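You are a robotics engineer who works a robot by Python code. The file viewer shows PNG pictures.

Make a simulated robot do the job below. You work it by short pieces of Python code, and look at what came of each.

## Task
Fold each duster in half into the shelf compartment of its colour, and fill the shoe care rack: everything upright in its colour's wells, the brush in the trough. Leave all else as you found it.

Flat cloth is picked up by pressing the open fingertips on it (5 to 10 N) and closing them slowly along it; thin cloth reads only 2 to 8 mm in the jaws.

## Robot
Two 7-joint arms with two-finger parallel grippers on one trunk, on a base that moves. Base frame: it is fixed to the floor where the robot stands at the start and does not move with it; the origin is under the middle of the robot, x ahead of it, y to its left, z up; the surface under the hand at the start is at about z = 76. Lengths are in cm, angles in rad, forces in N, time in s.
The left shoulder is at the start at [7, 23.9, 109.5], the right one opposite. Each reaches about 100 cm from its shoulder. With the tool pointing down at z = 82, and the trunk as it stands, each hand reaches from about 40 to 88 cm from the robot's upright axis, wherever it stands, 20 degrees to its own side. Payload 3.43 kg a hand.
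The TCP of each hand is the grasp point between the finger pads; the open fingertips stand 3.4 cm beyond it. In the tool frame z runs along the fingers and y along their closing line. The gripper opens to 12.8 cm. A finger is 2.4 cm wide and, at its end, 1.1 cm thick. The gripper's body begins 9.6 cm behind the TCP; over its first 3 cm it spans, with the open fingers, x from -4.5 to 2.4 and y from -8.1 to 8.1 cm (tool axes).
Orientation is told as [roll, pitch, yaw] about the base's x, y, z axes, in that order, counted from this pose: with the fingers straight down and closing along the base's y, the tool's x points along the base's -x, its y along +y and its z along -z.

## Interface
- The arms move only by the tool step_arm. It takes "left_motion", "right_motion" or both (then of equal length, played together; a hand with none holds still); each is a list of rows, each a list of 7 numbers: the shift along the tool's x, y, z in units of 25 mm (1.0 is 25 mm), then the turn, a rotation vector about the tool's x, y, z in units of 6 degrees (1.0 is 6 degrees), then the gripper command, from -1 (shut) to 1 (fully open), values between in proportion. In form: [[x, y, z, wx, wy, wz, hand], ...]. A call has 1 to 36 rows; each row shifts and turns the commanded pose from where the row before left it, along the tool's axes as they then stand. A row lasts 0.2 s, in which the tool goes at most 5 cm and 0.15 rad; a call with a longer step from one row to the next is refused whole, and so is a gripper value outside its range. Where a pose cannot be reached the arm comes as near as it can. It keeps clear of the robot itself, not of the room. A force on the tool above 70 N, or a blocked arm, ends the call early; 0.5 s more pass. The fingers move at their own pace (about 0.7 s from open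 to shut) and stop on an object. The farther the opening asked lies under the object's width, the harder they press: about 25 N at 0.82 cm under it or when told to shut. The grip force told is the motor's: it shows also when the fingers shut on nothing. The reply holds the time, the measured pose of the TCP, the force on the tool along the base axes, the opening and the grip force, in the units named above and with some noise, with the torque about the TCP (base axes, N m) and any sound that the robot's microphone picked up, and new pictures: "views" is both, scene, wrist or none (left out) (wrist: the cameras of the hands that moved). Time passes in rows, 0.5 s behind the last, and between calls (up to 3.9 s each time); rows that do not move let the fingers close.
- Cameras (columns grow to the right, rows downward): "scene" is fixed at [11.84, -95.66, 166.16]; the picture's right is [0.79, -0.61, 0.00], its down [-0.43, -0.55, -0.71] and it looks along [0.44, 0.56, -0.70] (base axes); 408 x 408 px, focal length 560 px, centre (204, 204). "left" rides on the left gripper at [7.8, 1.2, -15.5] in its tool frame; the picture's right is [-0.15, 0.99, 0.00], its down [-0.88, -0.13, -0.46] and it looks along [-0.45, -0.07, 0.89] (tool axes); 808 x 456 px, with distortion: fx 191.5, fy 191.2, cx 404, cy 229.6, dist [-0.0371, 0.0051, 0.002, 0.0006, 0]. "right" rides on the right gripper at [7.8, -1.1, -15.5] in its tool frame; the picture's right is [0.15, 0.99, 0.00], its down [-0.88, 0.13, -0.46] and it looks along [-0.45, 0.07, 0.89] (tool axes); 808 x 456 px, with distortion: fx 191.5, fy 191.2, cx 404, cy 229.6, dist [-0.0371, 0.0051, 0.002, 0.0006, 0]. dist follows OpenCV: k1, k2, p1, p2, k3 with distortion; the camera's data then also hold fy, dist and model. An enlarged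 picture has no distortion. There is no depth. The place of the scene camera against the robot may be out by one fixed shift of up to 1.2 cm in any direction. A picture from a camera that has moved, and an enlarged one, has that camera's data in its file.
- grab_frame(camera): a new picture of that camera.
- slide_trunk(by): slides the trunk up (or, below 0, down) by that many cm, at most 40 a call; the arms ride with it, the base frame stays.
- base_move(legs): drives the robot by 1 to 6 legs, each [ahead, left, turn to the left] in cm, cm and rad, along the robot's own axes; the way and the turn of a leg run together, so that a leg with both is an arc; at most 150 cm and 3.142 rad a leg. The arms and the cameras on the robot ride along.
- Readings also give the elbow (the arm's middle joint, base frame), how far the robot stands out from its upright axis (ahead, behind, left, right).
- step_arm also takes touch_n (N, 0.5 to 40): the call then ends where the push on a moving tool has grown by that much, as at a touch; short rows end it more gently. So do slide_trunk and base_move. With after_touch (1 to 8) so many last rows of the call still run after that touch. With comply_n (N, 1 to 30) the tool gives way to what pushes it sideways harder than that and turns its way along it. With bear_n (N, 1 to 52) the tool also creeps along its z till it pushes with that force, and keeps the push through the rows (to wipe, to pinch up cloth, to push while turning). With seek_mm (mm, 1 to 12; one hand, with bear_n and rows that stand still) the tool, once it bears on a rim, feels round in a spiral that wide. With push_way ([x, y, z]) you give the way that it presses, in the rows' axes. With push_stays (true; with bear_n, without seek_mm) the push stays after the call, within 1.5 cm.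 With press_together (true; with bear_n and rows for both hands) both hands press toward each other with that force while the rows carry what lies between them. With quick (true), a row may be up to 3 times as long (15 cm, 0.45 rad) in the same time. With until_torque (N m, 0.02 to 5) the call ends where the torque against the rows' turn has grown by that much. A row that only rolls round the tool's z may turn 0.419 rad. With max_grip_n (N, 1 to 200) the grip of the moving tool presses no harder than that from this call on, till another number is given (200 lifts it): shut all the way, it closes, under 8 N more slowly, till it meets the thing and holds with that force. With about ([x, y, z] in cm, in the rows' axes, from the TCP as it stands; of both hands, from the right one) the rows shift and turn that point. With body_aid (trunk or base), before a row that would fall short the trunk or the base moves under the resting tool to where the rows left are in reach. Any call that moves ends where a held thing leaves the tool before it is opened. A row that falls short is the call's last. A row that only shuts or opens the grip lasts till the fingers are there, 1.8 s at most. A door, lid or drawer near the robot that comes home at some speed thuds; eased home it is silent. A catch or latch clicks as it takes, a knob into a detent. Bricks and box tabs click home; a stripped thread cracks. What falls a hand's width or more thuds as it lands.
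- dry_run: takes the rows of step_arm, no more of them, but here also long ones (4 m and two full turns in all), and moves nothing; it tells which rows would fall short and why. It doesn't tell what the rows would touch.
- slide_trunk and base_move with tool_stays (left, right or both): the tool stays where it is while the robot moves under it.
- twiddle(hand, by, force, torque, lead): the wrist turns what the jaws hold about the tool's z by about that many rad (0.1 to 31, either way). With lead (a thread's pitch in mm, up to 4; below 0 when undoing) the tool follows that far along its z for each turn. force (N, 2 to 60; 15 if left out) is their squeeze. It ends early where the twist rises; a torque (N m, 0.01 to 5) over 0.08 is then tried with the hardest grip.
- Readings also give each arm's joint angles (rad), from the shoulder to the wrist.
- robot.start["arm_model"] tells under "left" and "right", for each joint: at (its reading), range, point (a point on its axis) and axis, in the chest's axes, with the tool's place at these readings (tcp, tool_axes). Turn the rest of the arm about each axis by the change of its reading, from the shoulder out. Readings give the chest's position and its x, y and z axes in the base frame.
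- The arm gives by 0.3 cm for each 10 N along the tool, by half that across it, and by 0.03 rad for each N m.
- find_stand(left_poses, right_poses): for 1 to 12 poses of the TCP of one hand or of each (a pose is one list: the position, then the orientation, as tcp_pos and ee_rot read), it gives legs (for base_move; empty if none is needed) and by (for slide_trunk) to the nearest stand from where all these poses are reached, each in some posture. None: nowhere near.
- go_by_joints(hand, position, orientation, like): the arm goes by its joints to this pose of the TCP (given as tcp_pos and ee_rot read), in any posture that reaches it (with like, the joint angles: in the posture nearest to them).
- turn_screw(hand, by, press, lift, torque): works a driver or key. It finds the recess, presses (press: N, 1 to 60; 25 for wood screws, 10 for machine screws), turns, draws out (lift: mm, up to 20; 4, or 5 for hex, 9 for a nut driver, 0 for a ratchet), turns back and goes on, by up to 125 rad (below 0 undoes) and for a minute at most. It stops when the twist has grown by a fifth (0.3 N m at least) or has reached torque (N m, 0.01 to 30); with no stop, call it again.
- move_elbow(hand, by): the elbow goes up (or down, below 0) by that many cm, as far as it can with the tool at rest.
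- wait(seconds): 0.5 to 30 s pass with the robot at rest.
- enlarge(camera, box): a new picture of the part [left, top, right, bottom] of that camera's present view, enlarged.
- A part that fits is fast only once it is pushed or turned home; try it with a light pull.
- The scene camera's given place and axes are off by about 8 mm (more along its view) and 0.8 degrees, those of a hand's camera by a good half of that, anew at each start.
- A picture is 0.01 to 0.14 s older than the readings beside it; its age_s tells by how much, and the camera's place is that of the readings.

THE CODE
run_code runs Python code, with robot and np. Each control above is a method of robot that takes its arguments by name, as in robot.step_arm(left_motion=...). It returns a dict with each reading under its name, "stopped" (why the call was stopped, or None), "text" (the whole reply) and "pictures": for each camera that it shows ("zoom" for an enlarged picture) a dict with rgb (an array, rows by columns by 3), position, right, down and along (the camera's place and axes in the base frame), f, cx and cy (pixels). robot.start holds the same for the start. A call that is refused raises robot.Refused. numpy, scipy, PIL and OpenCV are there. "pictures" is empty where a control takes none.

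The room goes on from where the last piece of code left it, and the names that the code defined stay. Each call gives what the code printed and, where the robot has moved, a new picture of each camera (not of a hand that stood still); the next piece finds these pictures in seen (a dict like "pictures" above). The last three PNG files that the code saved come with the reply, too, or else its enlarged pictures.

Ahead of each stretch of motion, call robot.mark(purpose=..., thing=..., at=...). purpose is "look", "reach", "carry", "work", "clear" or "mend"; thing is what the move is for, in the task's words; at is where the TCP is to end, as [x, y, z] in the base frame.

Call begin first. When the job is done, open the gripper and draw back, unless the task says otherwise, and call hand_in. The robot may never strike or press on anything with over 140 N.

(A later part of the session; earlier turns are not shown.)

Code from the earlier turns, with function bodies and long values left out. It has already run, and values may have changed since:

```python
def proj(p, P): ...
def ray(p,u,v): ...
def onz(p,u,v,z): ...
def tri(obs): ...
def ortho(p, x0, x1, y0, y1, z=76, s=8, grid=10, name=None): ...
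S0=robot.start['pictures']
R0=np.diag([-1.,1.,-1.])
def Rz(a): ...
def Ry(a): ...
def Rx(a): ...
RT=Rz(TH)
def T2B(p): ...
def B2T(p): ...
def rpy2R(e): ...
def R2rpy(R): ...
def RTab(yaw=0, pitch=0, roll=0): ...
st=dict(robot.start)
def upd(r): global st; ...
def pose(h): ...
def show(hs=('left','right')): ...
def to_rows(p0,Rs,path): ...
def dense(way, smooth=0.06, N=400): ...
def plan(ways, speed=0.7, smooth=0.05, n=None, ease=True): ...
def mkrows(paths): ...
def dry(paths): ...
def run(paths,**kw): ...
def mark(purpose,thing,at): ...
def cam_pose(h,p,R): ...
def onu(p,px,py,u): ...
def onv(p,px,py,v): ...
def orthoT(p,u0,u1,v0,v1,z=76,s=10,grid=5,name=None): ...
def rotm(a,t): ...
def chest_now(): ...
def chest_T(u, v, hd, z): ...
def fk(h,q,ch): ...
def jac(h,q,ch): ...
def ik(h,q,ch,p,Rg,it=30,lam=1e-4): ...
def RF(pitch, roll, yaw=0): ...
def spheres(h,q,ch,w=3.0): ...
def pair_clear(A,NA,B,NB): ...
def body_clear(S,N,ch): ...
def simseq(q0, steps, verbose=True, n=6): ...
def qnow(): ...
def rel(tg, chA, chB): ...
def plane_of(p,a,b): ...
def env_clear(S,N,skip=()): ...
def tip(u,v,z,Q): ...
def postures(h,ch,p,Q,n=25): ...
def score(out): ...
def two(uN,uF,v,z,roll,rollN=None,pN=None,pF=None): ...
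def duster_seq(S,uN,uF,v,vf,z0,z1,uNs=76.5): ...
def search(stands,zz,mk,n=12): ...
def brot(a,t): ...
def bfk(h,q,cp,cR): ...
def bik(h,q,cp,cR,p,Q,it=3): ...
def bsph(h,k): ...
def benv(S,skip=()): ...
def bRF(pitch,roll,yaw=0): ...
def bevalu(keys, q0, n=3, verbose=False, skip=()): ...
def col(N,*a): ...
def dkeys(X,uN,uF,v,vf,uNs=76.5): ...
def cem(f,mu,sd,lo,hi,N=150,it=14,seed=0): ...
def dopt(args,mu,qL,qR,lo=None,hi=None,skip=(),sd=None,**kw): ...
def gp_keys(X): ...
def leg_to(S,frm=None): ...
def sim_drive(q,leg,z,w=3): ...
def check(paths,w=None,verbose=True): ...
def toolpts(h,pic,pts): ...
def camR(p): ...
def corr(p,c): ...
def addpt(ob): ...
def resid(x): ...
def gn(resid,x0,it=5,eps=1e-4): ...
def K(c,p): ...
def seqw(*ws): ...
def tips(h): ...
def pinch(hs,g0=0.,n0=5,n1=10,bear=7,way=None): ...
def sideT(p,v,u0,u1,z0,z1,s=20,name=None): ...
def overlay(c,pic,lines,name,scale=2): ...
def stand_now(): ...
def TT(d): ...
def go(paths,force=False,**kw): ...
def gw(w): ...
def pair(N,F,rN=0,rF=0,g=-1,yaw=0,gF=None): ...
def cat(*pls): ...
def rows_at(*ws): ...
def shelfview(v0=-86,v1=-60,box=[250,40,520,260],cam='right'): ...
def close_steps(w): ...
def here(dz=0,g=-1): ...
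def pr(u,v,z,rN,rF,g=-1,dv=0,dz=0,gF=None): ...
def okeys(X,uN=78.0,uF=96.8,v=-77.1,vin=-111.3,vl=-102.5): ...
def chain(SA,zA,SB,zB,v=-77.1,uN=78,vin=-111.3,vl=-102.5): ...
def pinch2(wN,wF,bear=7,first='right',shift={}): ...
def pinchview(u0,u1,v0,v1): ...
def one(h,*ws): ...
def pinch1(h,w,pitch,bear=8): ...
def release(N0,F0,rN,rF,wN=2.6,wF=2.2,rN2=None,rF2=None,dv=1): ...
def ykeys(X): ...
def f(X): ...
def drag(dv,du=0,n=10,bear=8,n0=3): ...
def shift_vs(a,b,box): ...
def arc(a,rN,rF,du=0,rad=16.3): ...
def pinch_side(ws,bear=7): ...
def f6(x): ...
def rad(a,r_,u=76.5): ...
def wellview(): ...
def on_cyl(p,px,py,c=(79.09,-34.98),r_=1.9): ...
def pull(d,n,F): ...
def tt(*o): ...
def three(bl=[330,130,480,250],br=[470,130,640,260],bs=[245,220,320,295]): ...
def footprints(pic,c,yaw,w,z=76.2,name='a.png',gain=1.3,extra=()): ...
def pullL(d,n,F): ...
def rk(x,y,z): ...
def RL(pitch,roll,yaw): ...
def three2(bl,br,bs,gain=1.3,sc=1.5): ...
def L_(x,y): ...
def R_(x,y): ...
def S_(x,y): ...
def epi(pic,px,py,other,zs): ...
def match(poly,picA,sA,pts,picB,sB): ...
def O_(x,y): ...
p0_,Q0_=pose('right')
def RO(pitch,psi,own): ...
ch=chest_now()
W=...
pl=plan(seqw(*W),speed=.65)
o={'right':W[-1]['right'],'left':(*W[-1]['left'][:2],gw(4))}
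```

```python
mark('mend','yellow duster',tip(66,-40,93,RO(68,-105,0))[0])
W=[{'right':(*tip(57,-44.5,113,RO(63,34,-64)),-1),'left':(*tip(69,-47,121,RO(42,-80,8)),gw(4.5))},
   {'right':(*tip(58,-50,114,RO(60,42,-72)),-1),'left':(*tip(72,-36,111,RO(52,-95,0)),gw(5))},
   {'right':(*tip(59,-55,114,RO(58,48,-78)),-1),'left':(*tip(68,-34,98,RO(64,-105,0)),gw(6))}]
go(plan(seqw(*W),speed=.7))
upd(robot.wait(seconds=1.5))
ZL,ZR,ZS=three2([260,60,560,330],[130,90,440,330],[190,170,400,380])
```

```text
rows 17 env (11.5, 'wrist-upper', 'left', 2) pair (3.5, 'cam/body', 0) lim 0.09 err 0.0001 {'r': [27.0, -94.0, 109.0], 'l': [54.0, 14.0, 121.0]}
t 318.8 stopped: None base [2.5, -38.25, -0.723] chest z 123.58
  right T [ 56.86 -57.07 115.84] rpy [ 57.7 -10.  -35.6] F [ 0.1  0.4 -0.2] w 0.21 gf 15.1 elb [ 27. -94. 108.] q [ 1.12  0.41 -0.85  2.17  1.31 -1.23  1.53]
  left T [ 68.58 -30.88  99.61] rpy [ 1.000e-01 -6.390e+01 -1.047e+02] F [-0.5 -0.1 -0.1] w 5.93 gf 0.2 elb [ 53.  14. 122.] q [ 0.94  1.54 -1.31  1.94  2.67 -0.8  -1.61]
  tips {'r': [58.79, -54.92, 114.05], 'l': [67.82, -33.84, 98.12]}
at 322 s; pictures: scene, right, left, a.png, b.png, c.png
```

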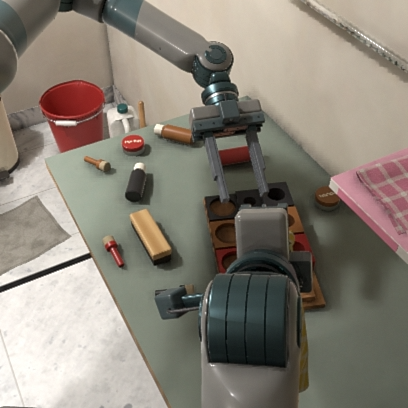

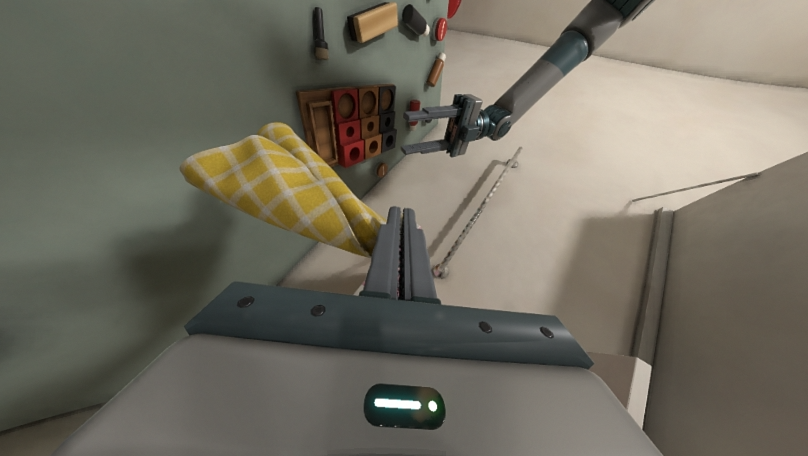

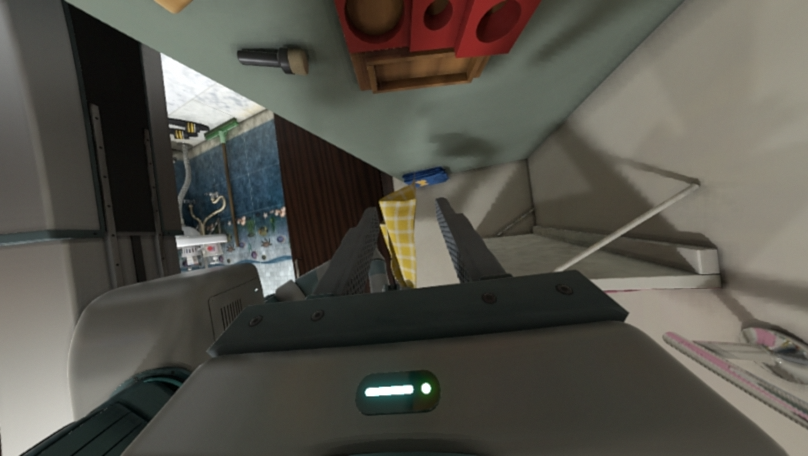

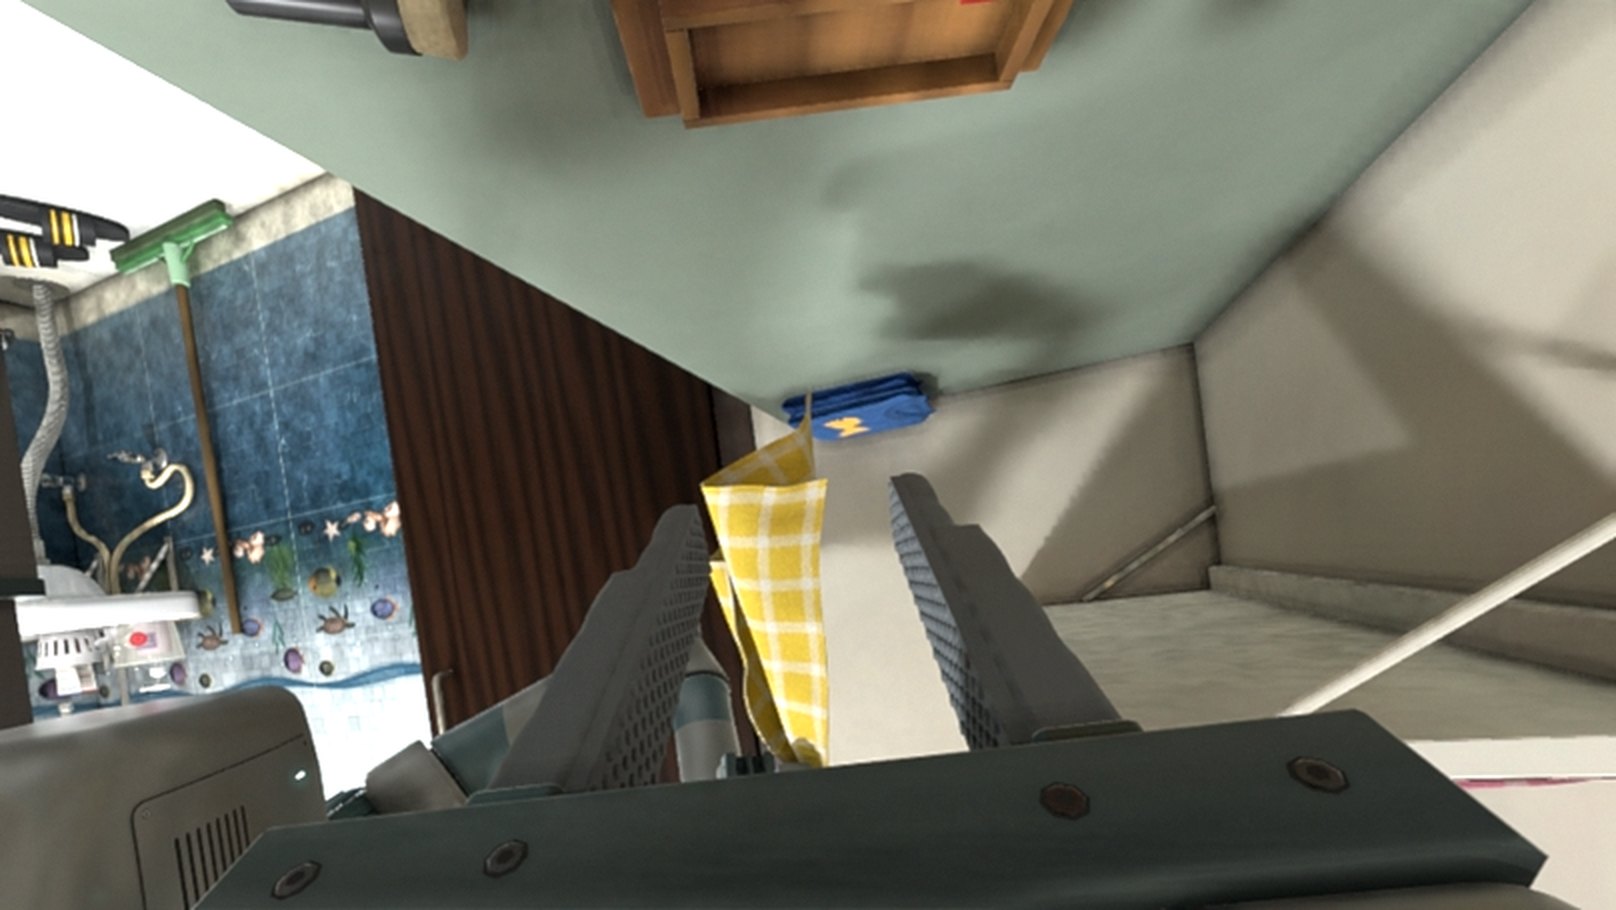

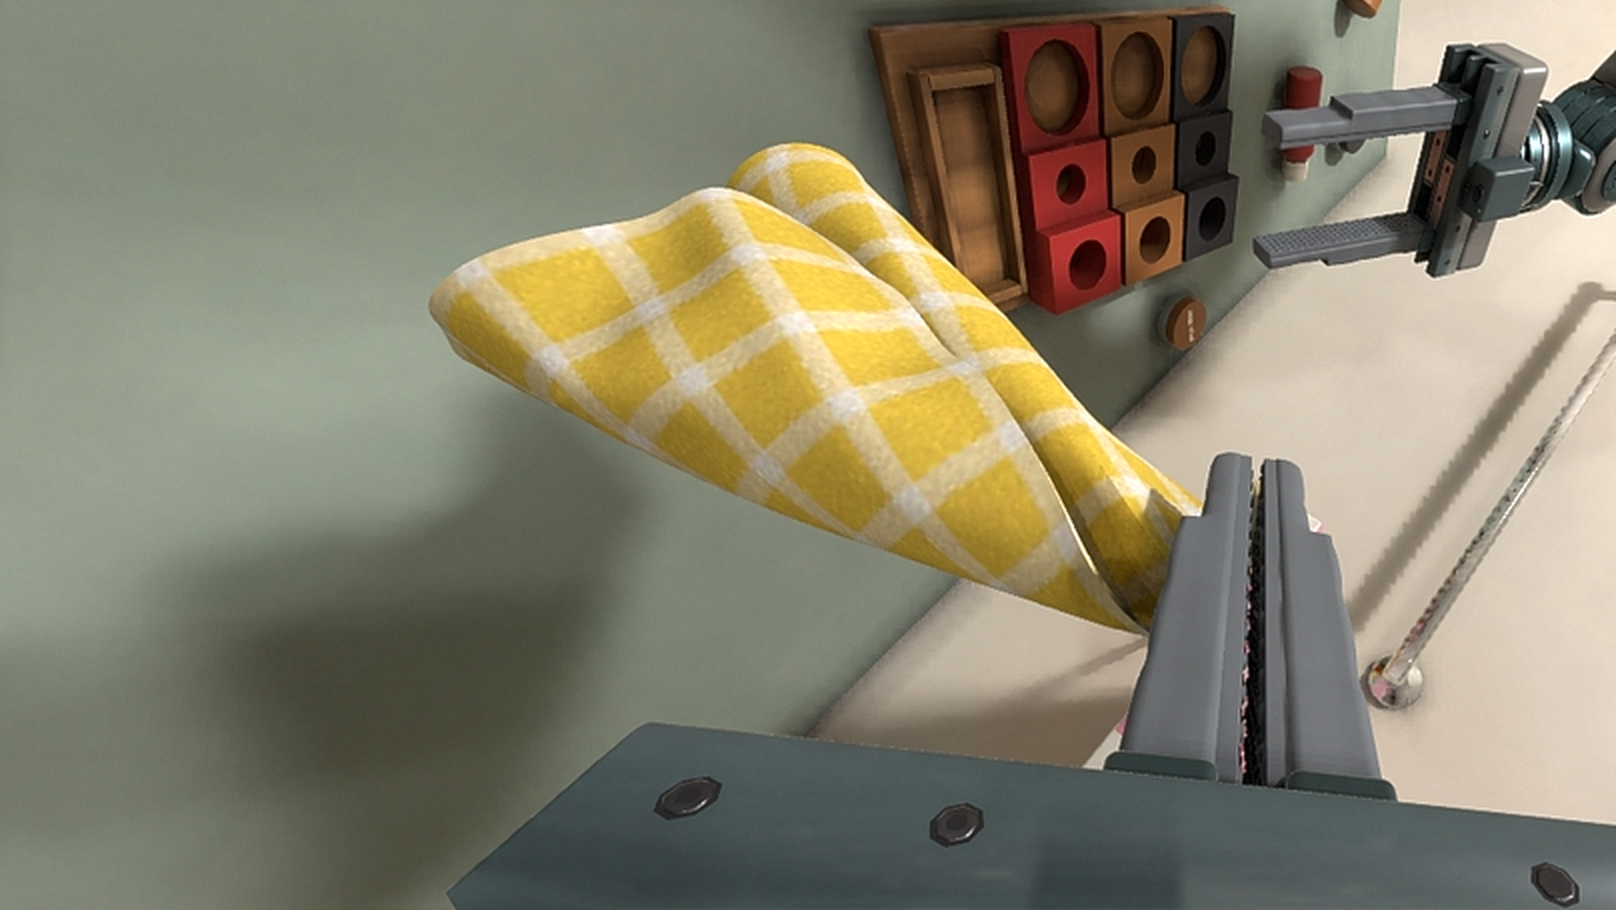

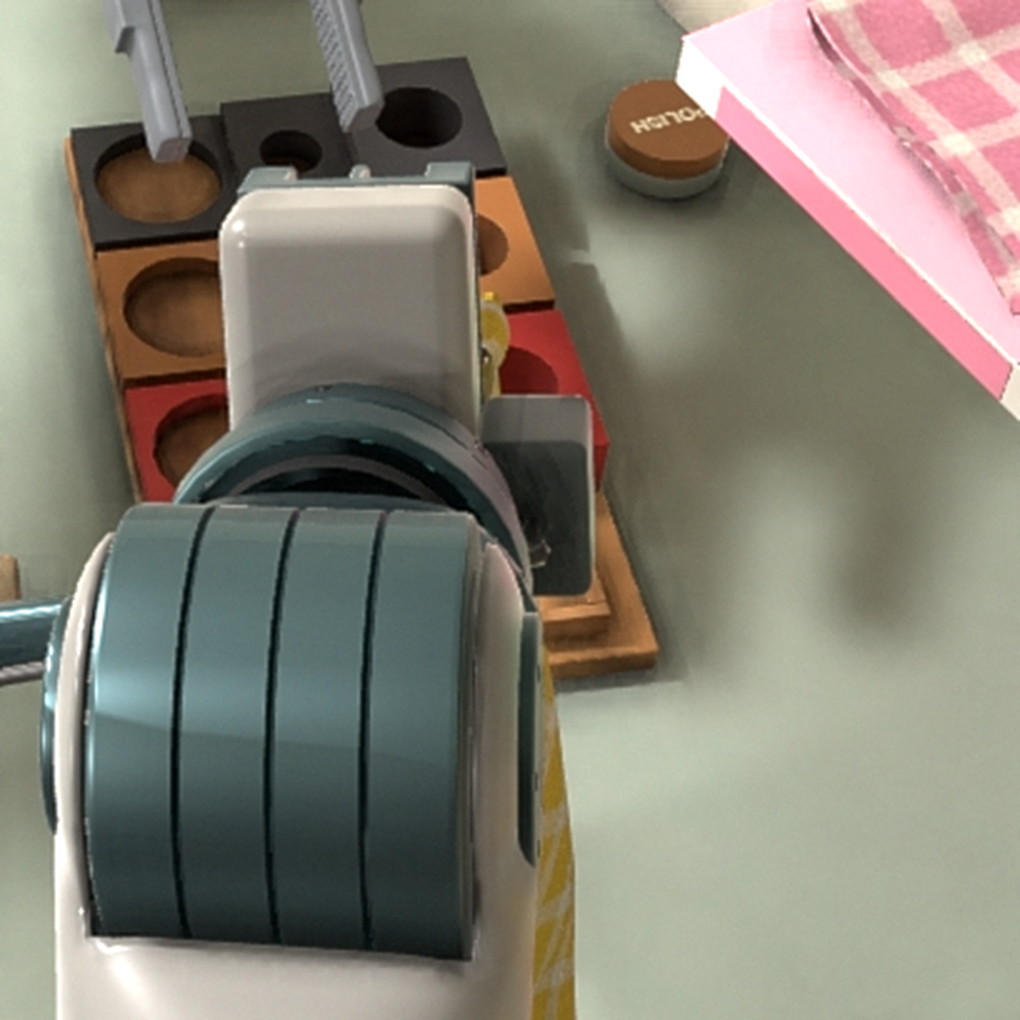

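```python
ZL,ZR,ZS=three2([340,165,460,295],[170,100,400,280],[280,330,350,400])
PR0=pose('right'); ZL0=ZL
```

```text
at 322 s; pictures: a.png, b.png, c.png
```

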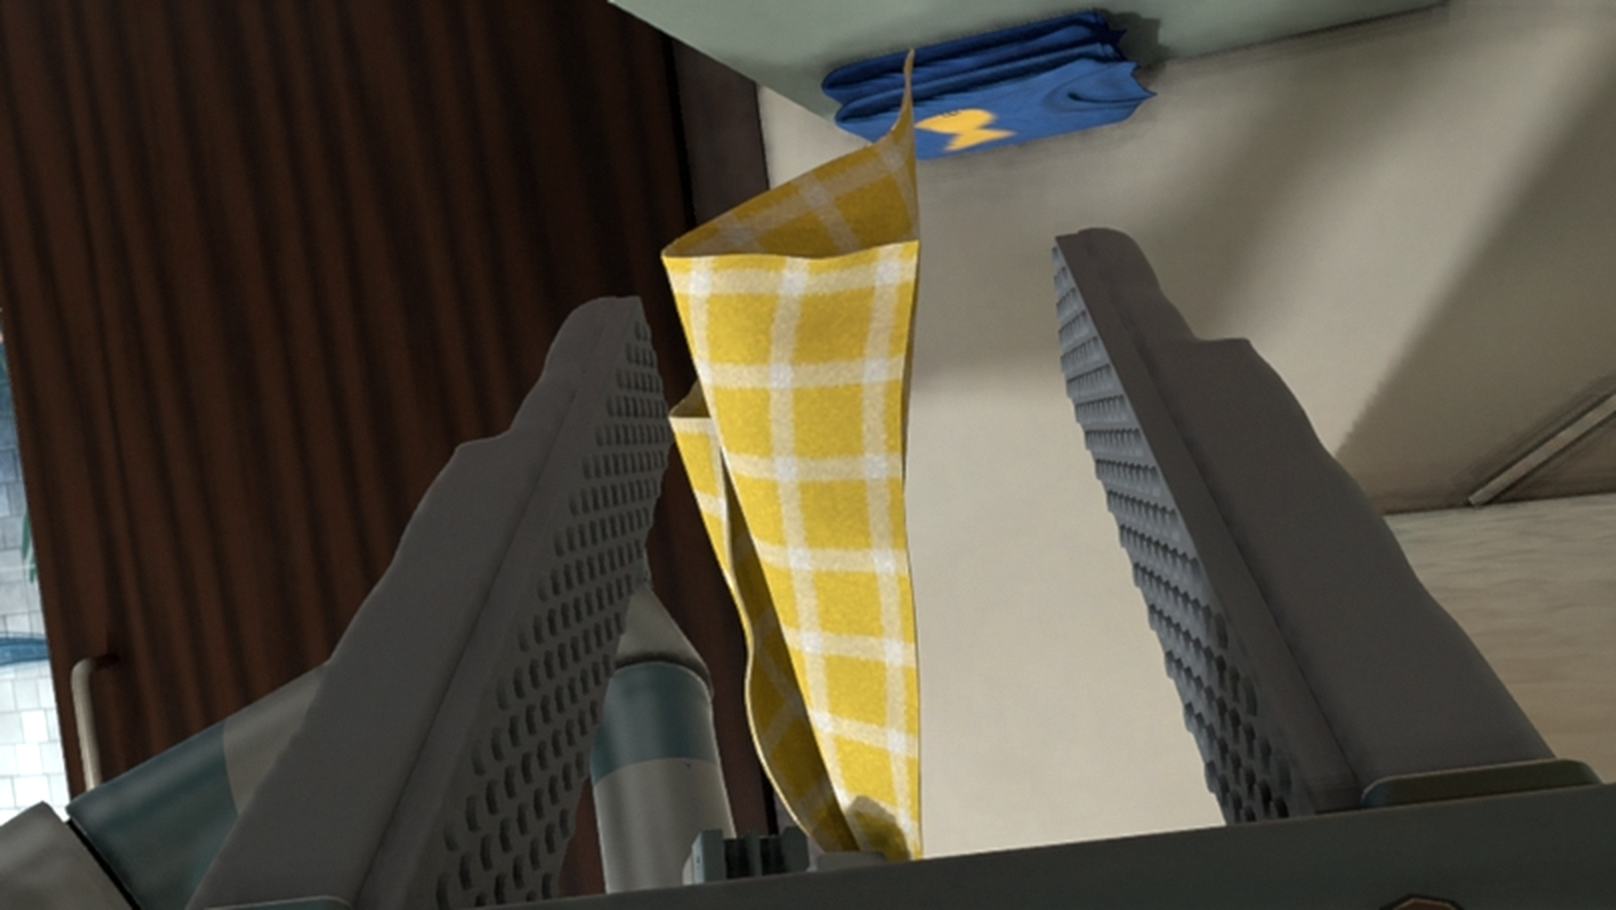

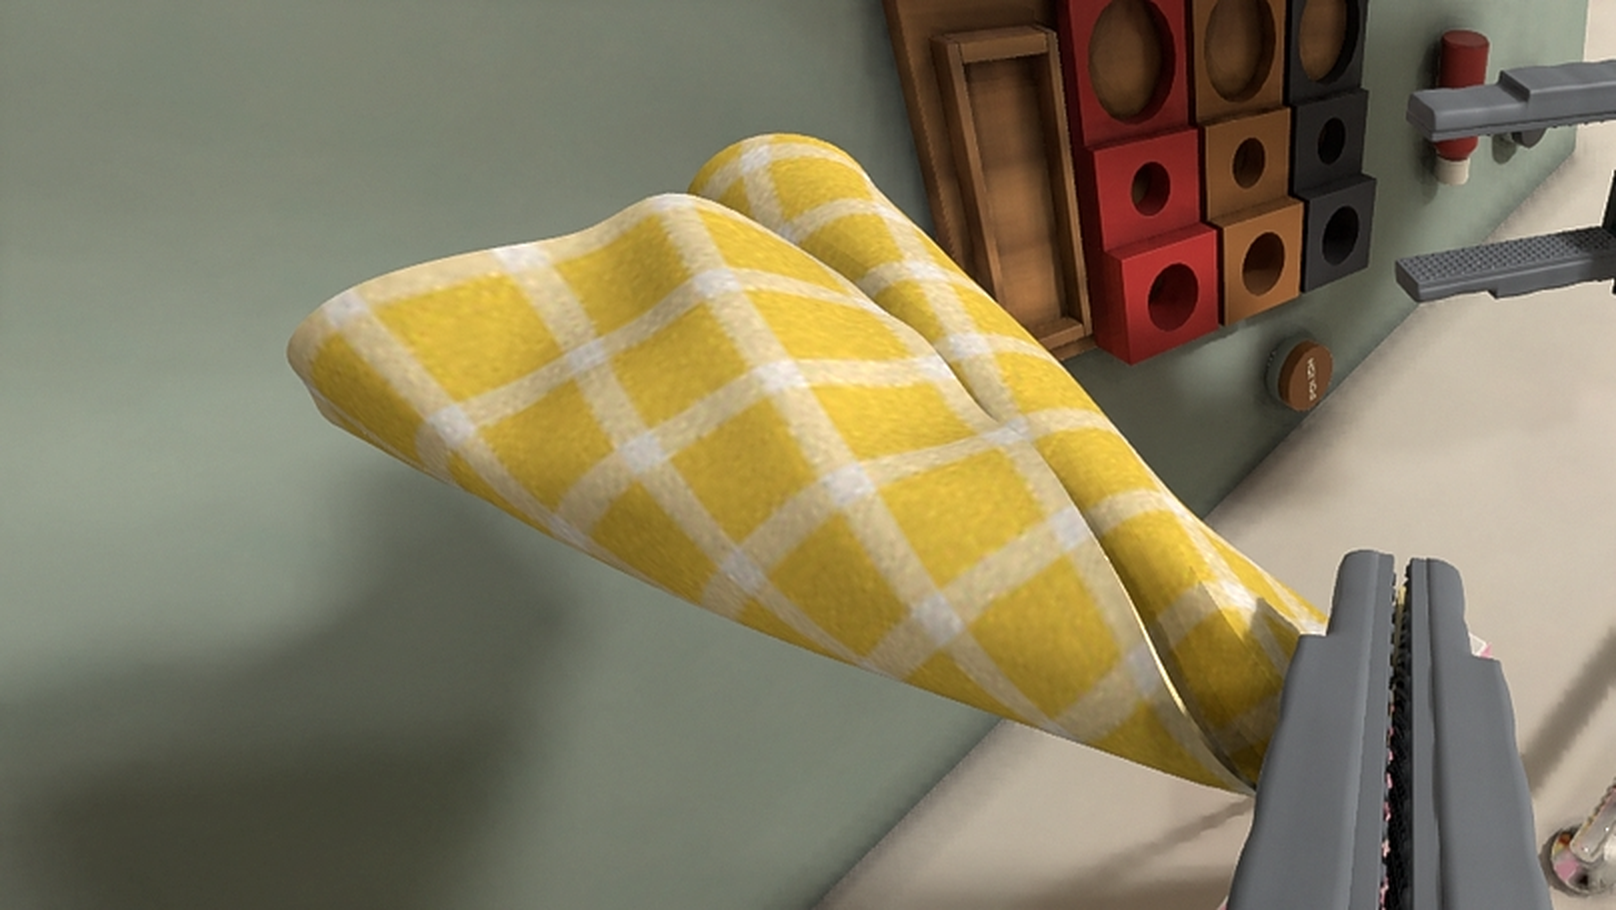

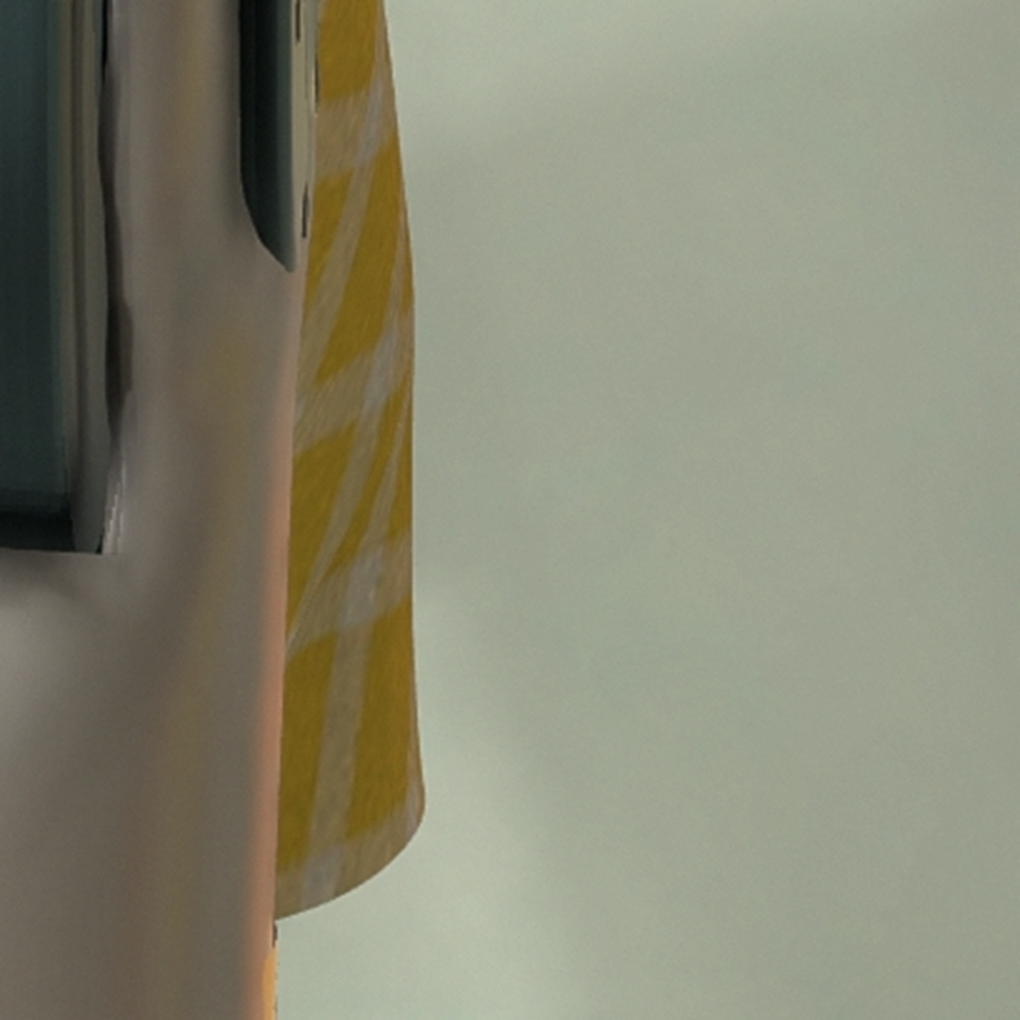

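```python
print(tt(L_(663,256),R_(770,135)),tt(L_(697,278),R_(755,160)),tt(L_(710,378),R_(790,235)),tt(L_(672,418),R_(670,195)))
for v_ in(-46,-48,-50,-52,-54,-56):
    P=np.array([onv(ZL,x/2,y/2,v_) for x,y in((918,241),(888,270),(882,372),(875,465),(883,560),(897,655),(897,742),(795,272),(663,256))])
    print(v_,P[0].round(1),np.linalg.norm(np.diff(P[1:7],axis=0),axis=1).round(2),np.linalg.norm(P[7]-P[1]).round(2),'to grip',np.linalg.norm(P[0]-tips('right')).round(1),P[8].round(1))
orthoT(K('scene',S0) if 'rgb' in S0 else S0,70,100,-64,-30,76.2,28,2,'a.png');
```

```text
(array([ 55.36, -54.27,  92.74]), array([0.08, 0.08])) (array([ 55.67, -55.27,  93.38]), array([0.24, 0.24])) (array([ 55.44, -56.45,  96.75]), array([0.06, 0.06])) (array([ 52.95, -58.22,  97.85]), array([0.04, 0.04]))
-46 [ 65.9 -46.   94.9] [2.47 2.28 2.35 2.37 2.17] 2.4 to grip 22.3 [ 59.2 -46.   94.1]
-48 [ 65.4 -48.   94.6] [2.63 2.43 2.5  2.52 2.31] 2.56 to grip 21.7 [ 58.2 -48.   93.8]
-50 [ 64.9 -50.   94.3] [2.79 2.58 2.65 2.67 2.45] 2.71 to grip 21.2 [ 57.3 -50.   93.4]
-52 [ 64.4 -52.   94.1] [2.95 2.73 2.8  2.82 2.59] 2.87 to grip 21.0 [ 56.4 -52.   93.1]
-54 [ 63.9 -54.   93.8] [3.11 2.87 2.95 2.98 2.73] 3.02 to grip 20.9 [ 55.4 -54.   92.8]
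-56 [ 63.4 -56.   93.5] [3.27 3.02 3.1  3.13 2.87] 3.18 to grip 21.1 [ 54.5 -56.   92.4]
Traceback (most recent call last):
  File "code139", line 5, in <module>
    orthoT(K('scene',S0) if 'rgb' in S0 else S0,70,100,-64,-30,76.2,28,2,'a.png');
    ~~~~~~^^^^^^^^^^^^^^^^^^^^^^^^^^^^^^^^^^^^^^^^^^^^^^^^^^^^^^^^^^^^^^^^^^^^^^^
  File "code9", line 21, in orthoT
    for k in('position','right','down','along'): q[k]=B2T(p[k])
                                                          ~^^^
KeyError: 'position'
at 322 s; pictures: none, as the robot has not moved
```

```python
Qs=RO(73,-138,0)
ch=chest_now()
q,_=simseq(qnow(),[('pre',ch,{'right':tip(58.8,-54,114,RO(58,70,-78)),'left':tip(69,-46.5,97.3,Qs)}),('g',ch,{'left':tip(61,-54,94.6,Qs)}),
  ('c1',ch,{'left':tip(67,-61,99,RO(68,-105,-30)),'right':tip(52,-65,107,RO(58,50,-78))}),
  ('curt',ch,{'left':tip(68,-78,101,RO(68,-70,-60)),'right':tip(47,-78,101,RO(58,35,-75))}),
  ('lay',ch,{'left':tip(68,-56,80,RO(50,-72,-55)),'right':tip(47,-56,80,RO(50,35,-65))}),],verbose=2,n=8)
```

```text
pre      env (8.0, 'l:wrist-rail') pair (26.5, 'finger/finger') body 18 lim 0.21 err 0.000
      l [ 1.09  0.96 -1.29  1.36  2.61 -1.43 -1.7 ] elb [ 66.  -5. 112.]
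      r [ 1.14  0.36 -0.82  1.9   1.72 -1.29  0.98] elb [ 29. -92. 109.]
g        env (6.7, 'l:body-shelf') pair (20.4, 'finger/finger') body 18 lim 0.25 err 0.000
      l [ 1.04  0.89 -1.32  1.58  2.55 -1.16 -1.63] elb [ 66.  -7. 109.]
      r [ 1.14  0.36 -0.82  1.9   1.72 -1.29  0.98] elb [ 29. -92. 109.]
c1       env (-0.9, 'l:body-shelf') pair (20.1, 'finger/finger') body 19 lim 0.29 err 0.000
      l [ 1.13  0.98 -1.37  1.89  2.15 -0.48 -1.48] elb [ 66.  -4. 113.]
      r [ 0.88  0.72 -0.73  2.23  1.52 -1.13  1.18] elb [ 13. -98. 104.]
curt     env (-2.6, 'l:body-shelf') pair (18.8, 'body/finger') body 20 lim 0.26 err 0.000
      l [ 1.1   0.54 -1.31  1.97  0.33 -0.86 -0.1 ] elb [ 67. -22. 107.]
      r [ 0.58  1.04 -0.58  2.24  1.52 -0.9   1.01] elb [  -3. -100.  106.]
lay      env (2.4, 'l:body-shelf') pair (17.5, 'body/finger') body 12 lim 0.16 err 0.000
      l [ 0.88  0.94 -1.46  2.06  0.4  -0.63 -0.17] elb [ 63.  -4. 106.]
      r [ 0.31  0.58 -0.96  2.29  0.58 -1.03  1.18] elb [  3. -86.  89.]
at 322 s; pictures: none, as the robot has not moved
```

```python
go(plan({'right':[(*tip(58.8,-54.5,114,RO(58,70,-78)),-1)],'left':[(*tip(69,-47,97.3,Qs),gw(5))]},speed=.45))
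upd(robot.wait(seconds=1.5))
ZL,ZR,ZS=three2([330,150,490,300],[170,100,400,280],[240,260,360,400])
```

```text
rows 11 env (7.7, 'body-shelf', 'left', 10) pair (26.8, 'finger/finger', 10) lim 0.21 err 0.0002 {'r': [29.0, -92.0, 109.0], 'l': [66.0, -5.0, 112.0]}
t 324.6 stopped: None base [2.5, -38.25, -0.723] chest z 123.58
  right T [ 57.93 -57.1  115.71] rpy [ 57.   -9.9 -13.6] F [0.3 0.8 0. ] w 0.21 gf 15.1 elb [ 29. -92. 109.] q [ 1.15  0.36 -0.83  1.91  1.72 -1.28  0.99]
  left T [ 71.41 -44.98  98.25] rpy [  -0.7  -73.3 -137.5] F [-0.3 -0.2  0.3] w 5.03 gf 0.0 elb [ 66.  -5. 112.] q [ 1.08  0.95 -1.27  1.36  2.61 -1.44 -1.7 ]
  tips {'r': [58.91, -54.4, 113.89], 'l': [68.98, -47.15, 97.27]}
at 327 s; pictures: scene, right, left, a.png, b.png, c.png
```

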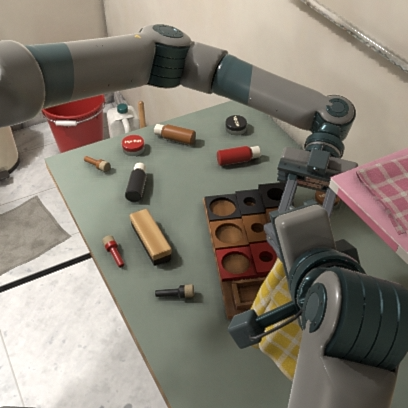

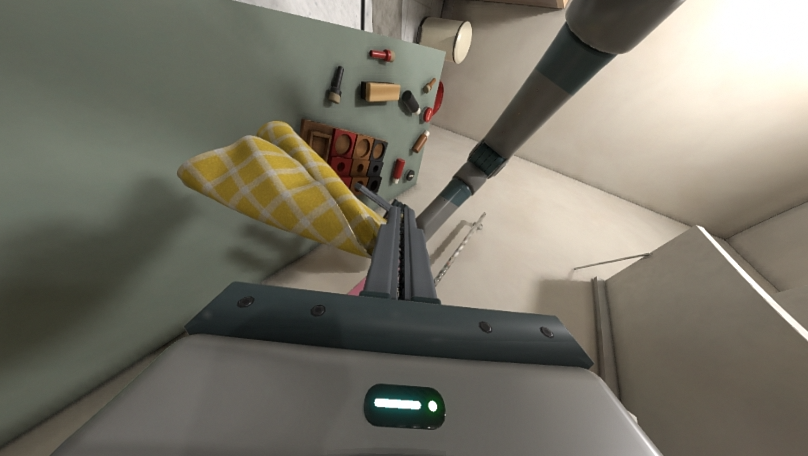

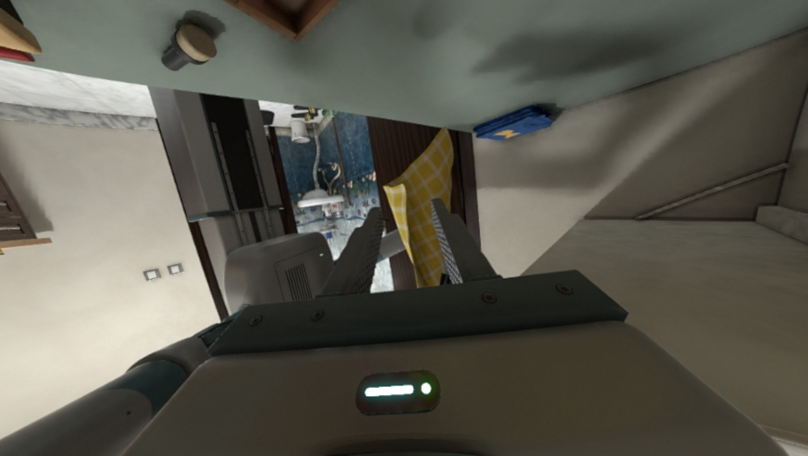

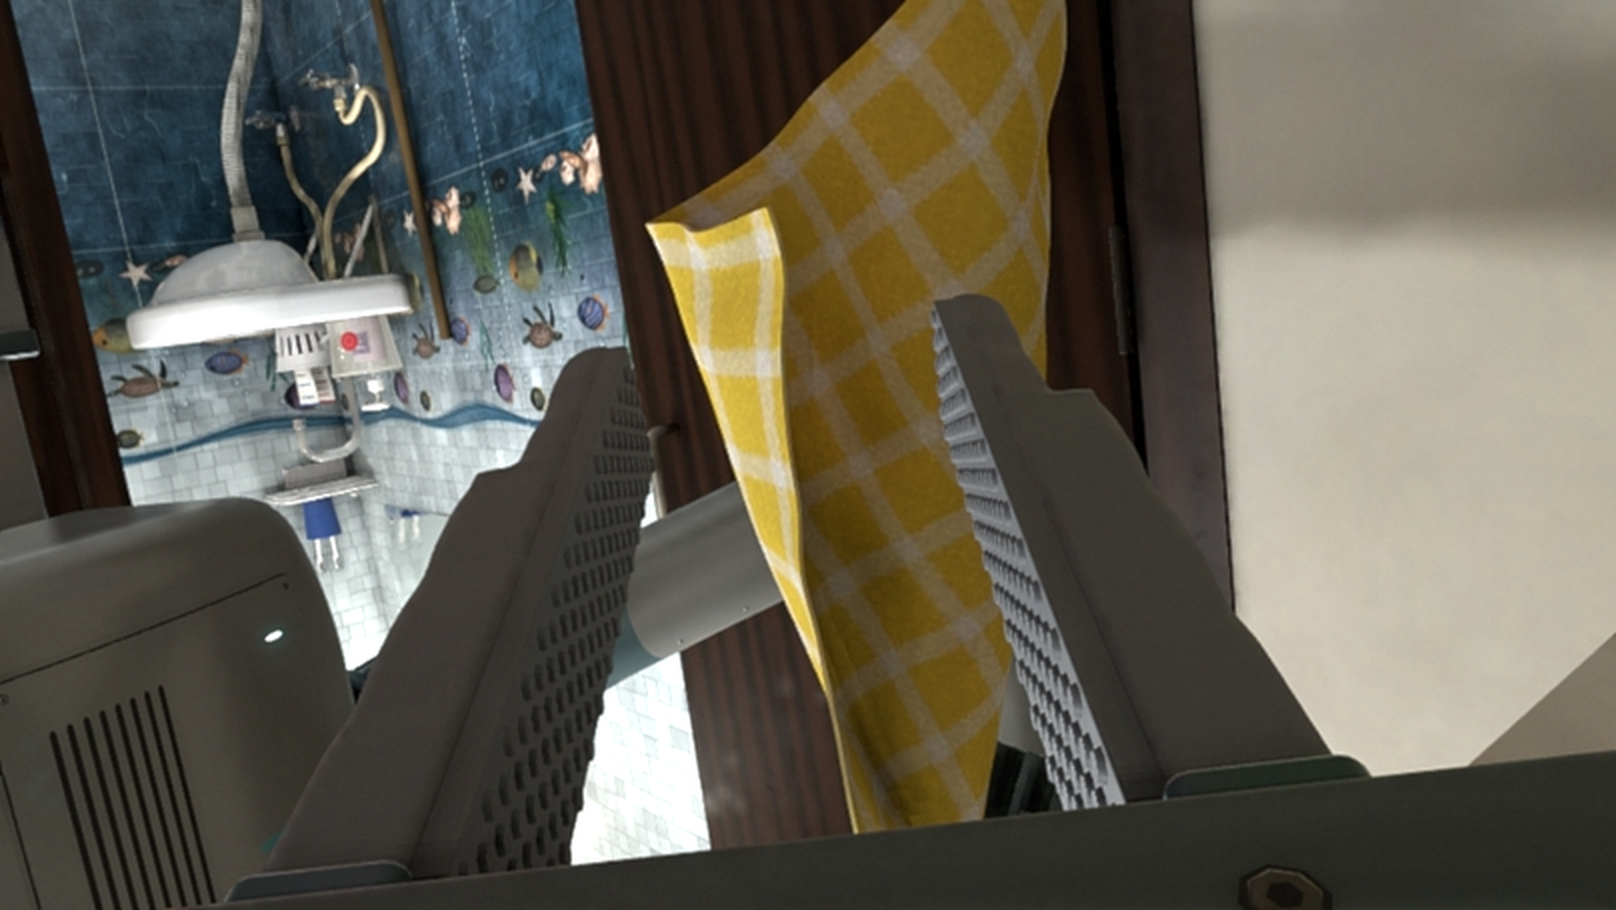

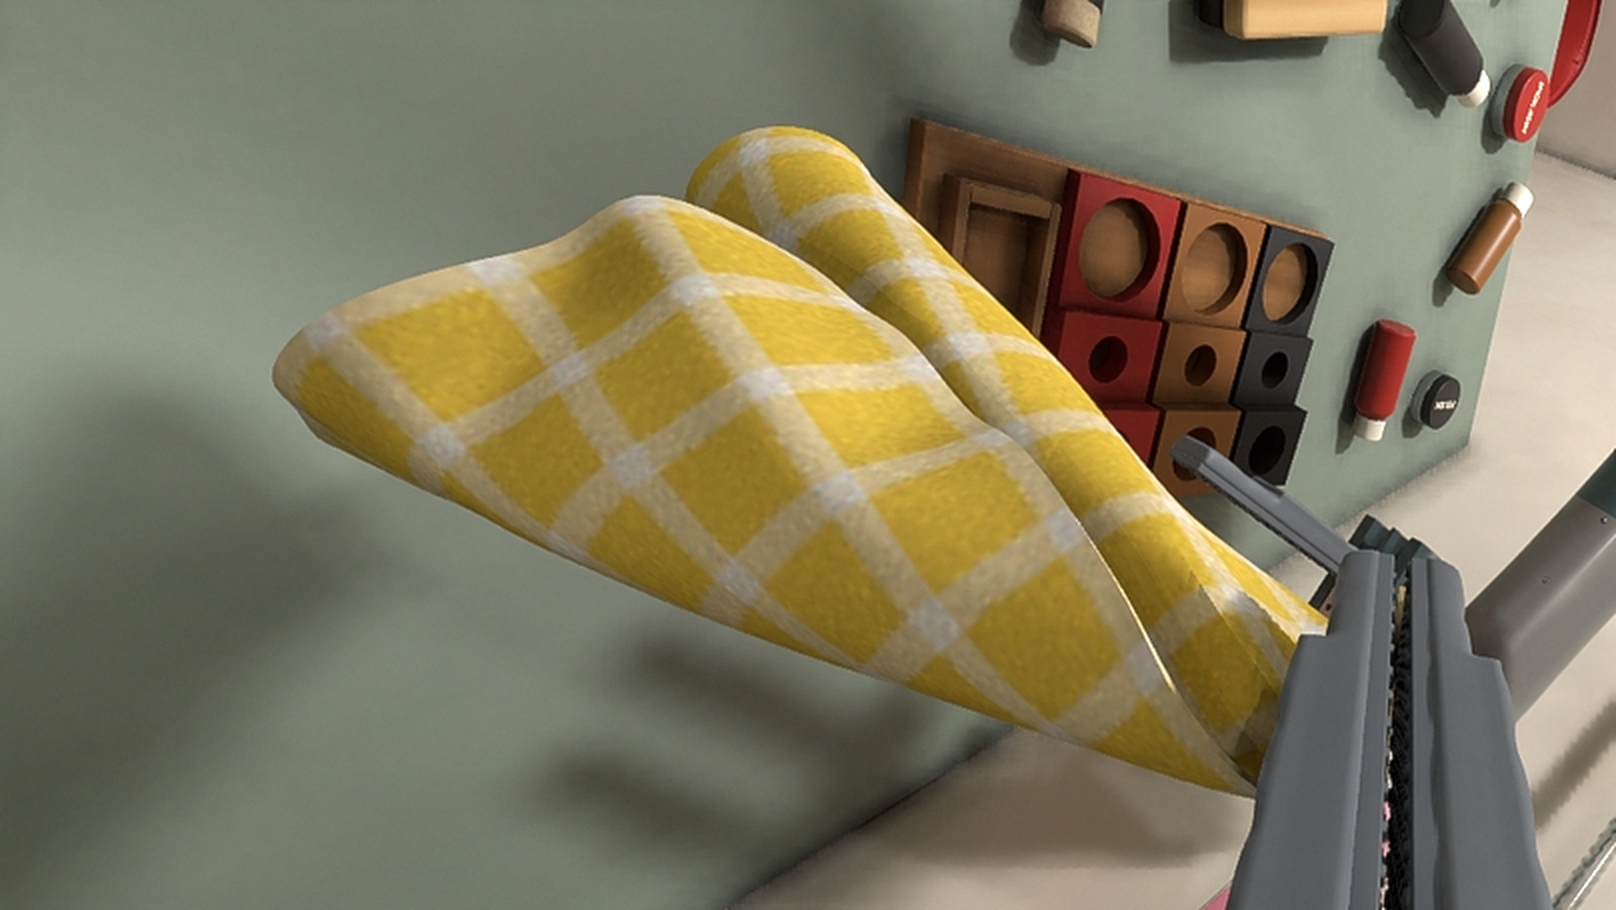

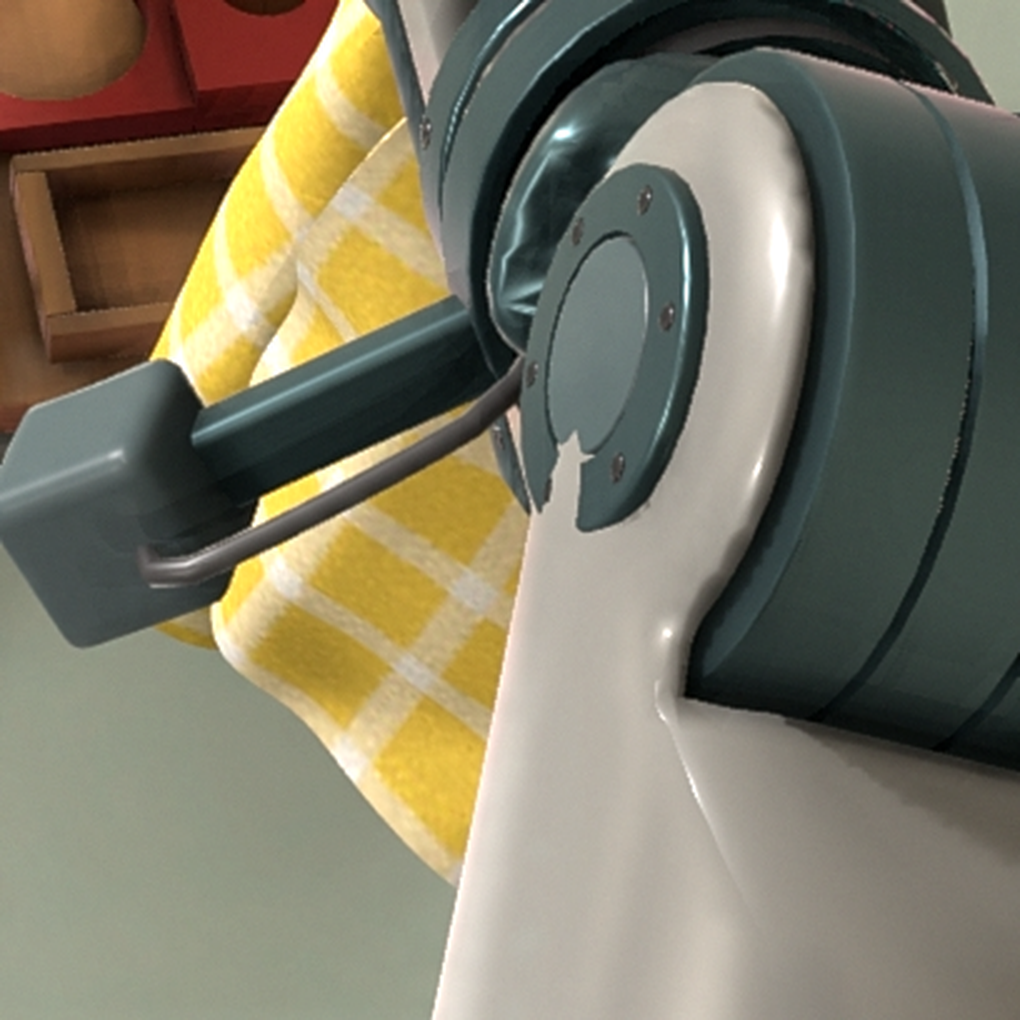

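```python
def moved(pic,A,B):
    M=B[1]@A[1].T; o=dict(pic); o['position']=B[0]+M@(np.array(pic['position'])-A[0])
    for k in('right','down','along'): o[k]=M@np.array(pic[k])
    return o
ZRs=moved(ZL0,PR0,pose('right'))
for nm,a,b in(('corner',(918,241),(767,208)),('X1',(888,270),(765,245)),('X2',(882,372),(765,360)),('X3',(875,465),(778,478)),('X12',(795,272),(700,260)),('fold',(663,256),(646,223))):
    print(nm,tt(O_(*a),L_(*b)))
for d in(24,26,28,30): print(d,B2T(np.array(ZL['position'])+d*ray(ZL,767/2,208/2)).round(2))
```

```text
corner (array([ 63.17, -51.94,  93.53]), array([0.01, 0.01]))
X1 (array([ 62.22, -52.49,  94.28]), array([0.04, 0.04]))
X2 (array([ 61.61, -52.48,  97.22]), array([0.09, 0.09]))
X3 (array([ 61.07, -52.76, 100.19]), array([0.07, 0.07]))
X12 (array([ 59.39, -52.5 ,  94.17]), array([0.22, 0.22]))
fold (array([ 55.4 , -53.65,  92.9 ]), array([0.1, 0.1]))
24 [ 65.92 -49.69  93.76]
26 [ 64.38 -50.96  93.63]
28 [ 62.84 -52.23  93.51]
30 [ 61.29 -53.49  93.38]
at 327 s; pictures: none, as the robot has not moved
```

```python
Qs=RO(74,-143,0)
pl=plan(one('left',(*tip(65.3,-50,95.6,Qs),gw(4.5)),(*tip(60.8,-53.4,94.2,Qs),gw(4))),speed=.4)
p0_,Q0_=pl['left'][-1][:2]
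go(cat(pl,{'left':[(p0_,Q0_,gw(x)) for x in(4,2.8,1.6,.6)]+[(p0_,Q0_,-1)]*3}))
ZL,ZR,ZS=three2([300,110,520,300],[170,100,400,280],[240,260,360,400])
ch=chest_now()
for hl,ow,ul in((-60,-60,66.5),(-50,-45,66.5),(-45,-30,66.5)):
  print(hl,ow)
  q,_=simseq(qnow(),[
  ('c1',ch,{'left':tip(64,-61,97,RO(70,-100,-20)),'right':tip(51,-65,107,RO(58,52,-78))}),
  ('curt',ch,{'left':tip(ul,-78,100,RO(70,hl,ow)),'right':tip(46,-80,100,RO(58,35,-75))}),
  ('lay',ch,{'left':tip(ul+1.5,-56,80,RO(50,hl,ow)),'right':tip(47,-58,80,RO(50,35,-65))}),],verbose=2,n=8)
```

```text
rows 15 env (7.1, 'body-shelf', 'left', 5) pair (21.8, 'finger/finger', 7) lim 0.26 err 0.0001 {'l': [66.0, -8.0, 108.0]}
t 331.2 stopped: None base [2.5, -38.26, -0.723] chest z 123.64
  left T [ 63.34 -51.62  94.95] rpy [ 1.000e-01 -7.410e+01 -1.432e+02] F [-0.3  0.5  0.4] w 0.22 gf 25.3 elb [ 65.  -8. 109.] q [ 1.02  0.86 -1.3   1.51  2.56 -1.28 -1.67]
  tips {'l': [60.72, -53.58, 94.02]}
-60 -60
c1       env (2.7, 'l:body-shelf') pair (20.7, 'finger/finger') body 19 lim 0.29 err 0.000
      l [ 1.18  1.01 -1.56  2.01  2.02 -0.22 -1.17] elb [ 66.  -3. 114.]
      r [ 0.88  0.73 -0.73  2.23  1.56 -1.12  1.14] elb [ 12. -99. 105.]
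curt     env (1.1, 'l:body-shelf') pair (18.8, 'body/finger') body 18 lim 0.00 err 0.074
      l [ 1.86  0.24 -2.57  2.01  2.86  1.06 -1.69] elb [ 67. -34. 133.]
      r [ 0.54  1.08 -0.57  2.2   1.59 -0.87  0.92] elb [  -5. -100.  107.]
lay      env (3.9, 'l:body-rack') pair (17.0, 'body/finger') body 13 lim 0.00 err 0.015
      l [ 1.6   0.62 -2.57  2.11  2.86  0.89 -2.05] elb [ 70. -19. 122.]
      r [ 0.31  0.61 -0.94  2.28  0.63 -1.01  1.15] elb [  2. -87.  90.]
-50 -45
c1       env (2.7, 'l:body-shelf') pair (20.7, 'finger/finger') body 19 lim 0.29 err 0.000
      l [ 1.18  1.01 -1.56  2.01  2.02 -0.22 -1.17] elb [ 66.  -3. 114.]
      r [ 0.88  0.73 -0.73  2.23  1.56 -1.12  1.14] elb [ 12. -99. 105.]
curt     env (1.7, 'l:body-shelf') pair (12.2, 'body/finger') body 11 lim 0.00 err 0.100
      l [ 0.65  0.2  -1.08  2.02  2.86  1.3  -3.  ] elb [ 54. -29.  91.]
      r [ 0.54  1.08 -0.57  2.2   1.59 -0.87  0.92] elb [  -5. -100.  107.]
lay      env (0.2, 'l:body-table') pair (8.1, 'body/finger') body 11 lim 0.00 err 0.140
      l [ 0.16  0.6  -1.    2.19  2.86  1.14 -3.  ] elb [45. -6. 87.]
      r [ 0.31  0.61 -0.94  2.28  0.63 -1.01  1.15] elb [  2. -87.  90.]
-45 -30
c1       env (2.7, 'l:body-shelf') pair (20.7, 'finger/finger') body 19 lim 0.29 err 0.000
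      l [ 1.18  1.01 -1.56  2.01  2.02 -0.22 -1.17] elb [ 66.  -3. 114.]
      r [ 0.88  0.73 -0.73  2.23  1.56 -1.12  1.14] elb [ 12. -99. 105.]
curt     env (-2.5, 'l:body-shelf') pair (9.9, 'body/finger') body 7 lim 0.00 err 0.367
      l [ 0.56  0.06 -0.83  2.01  2.86  1.35 -3.  ] elb [ 49. -33.  88.]
      r [ 0.54  1.08 -0.57  2.2   1.59 -0.87  0.92] elb [  -5. -100.  107.]
lay      env (1.3, 'l:upper-table') pair (3.1, 'body/finger') body 7 lim 0.00 err 0.122
      l [ 0.05  0.35 -0.76  2.19  2.86  1.25 -3.  ] elb [ 38. -12.  83.]
      r [ 0.31  0.61 -0.94  2.28  0.63 -1.01  1.15] elb [  2. -87.  90.]
at 332 s; pictures: scene, left, a.png, b.png, c.png
```

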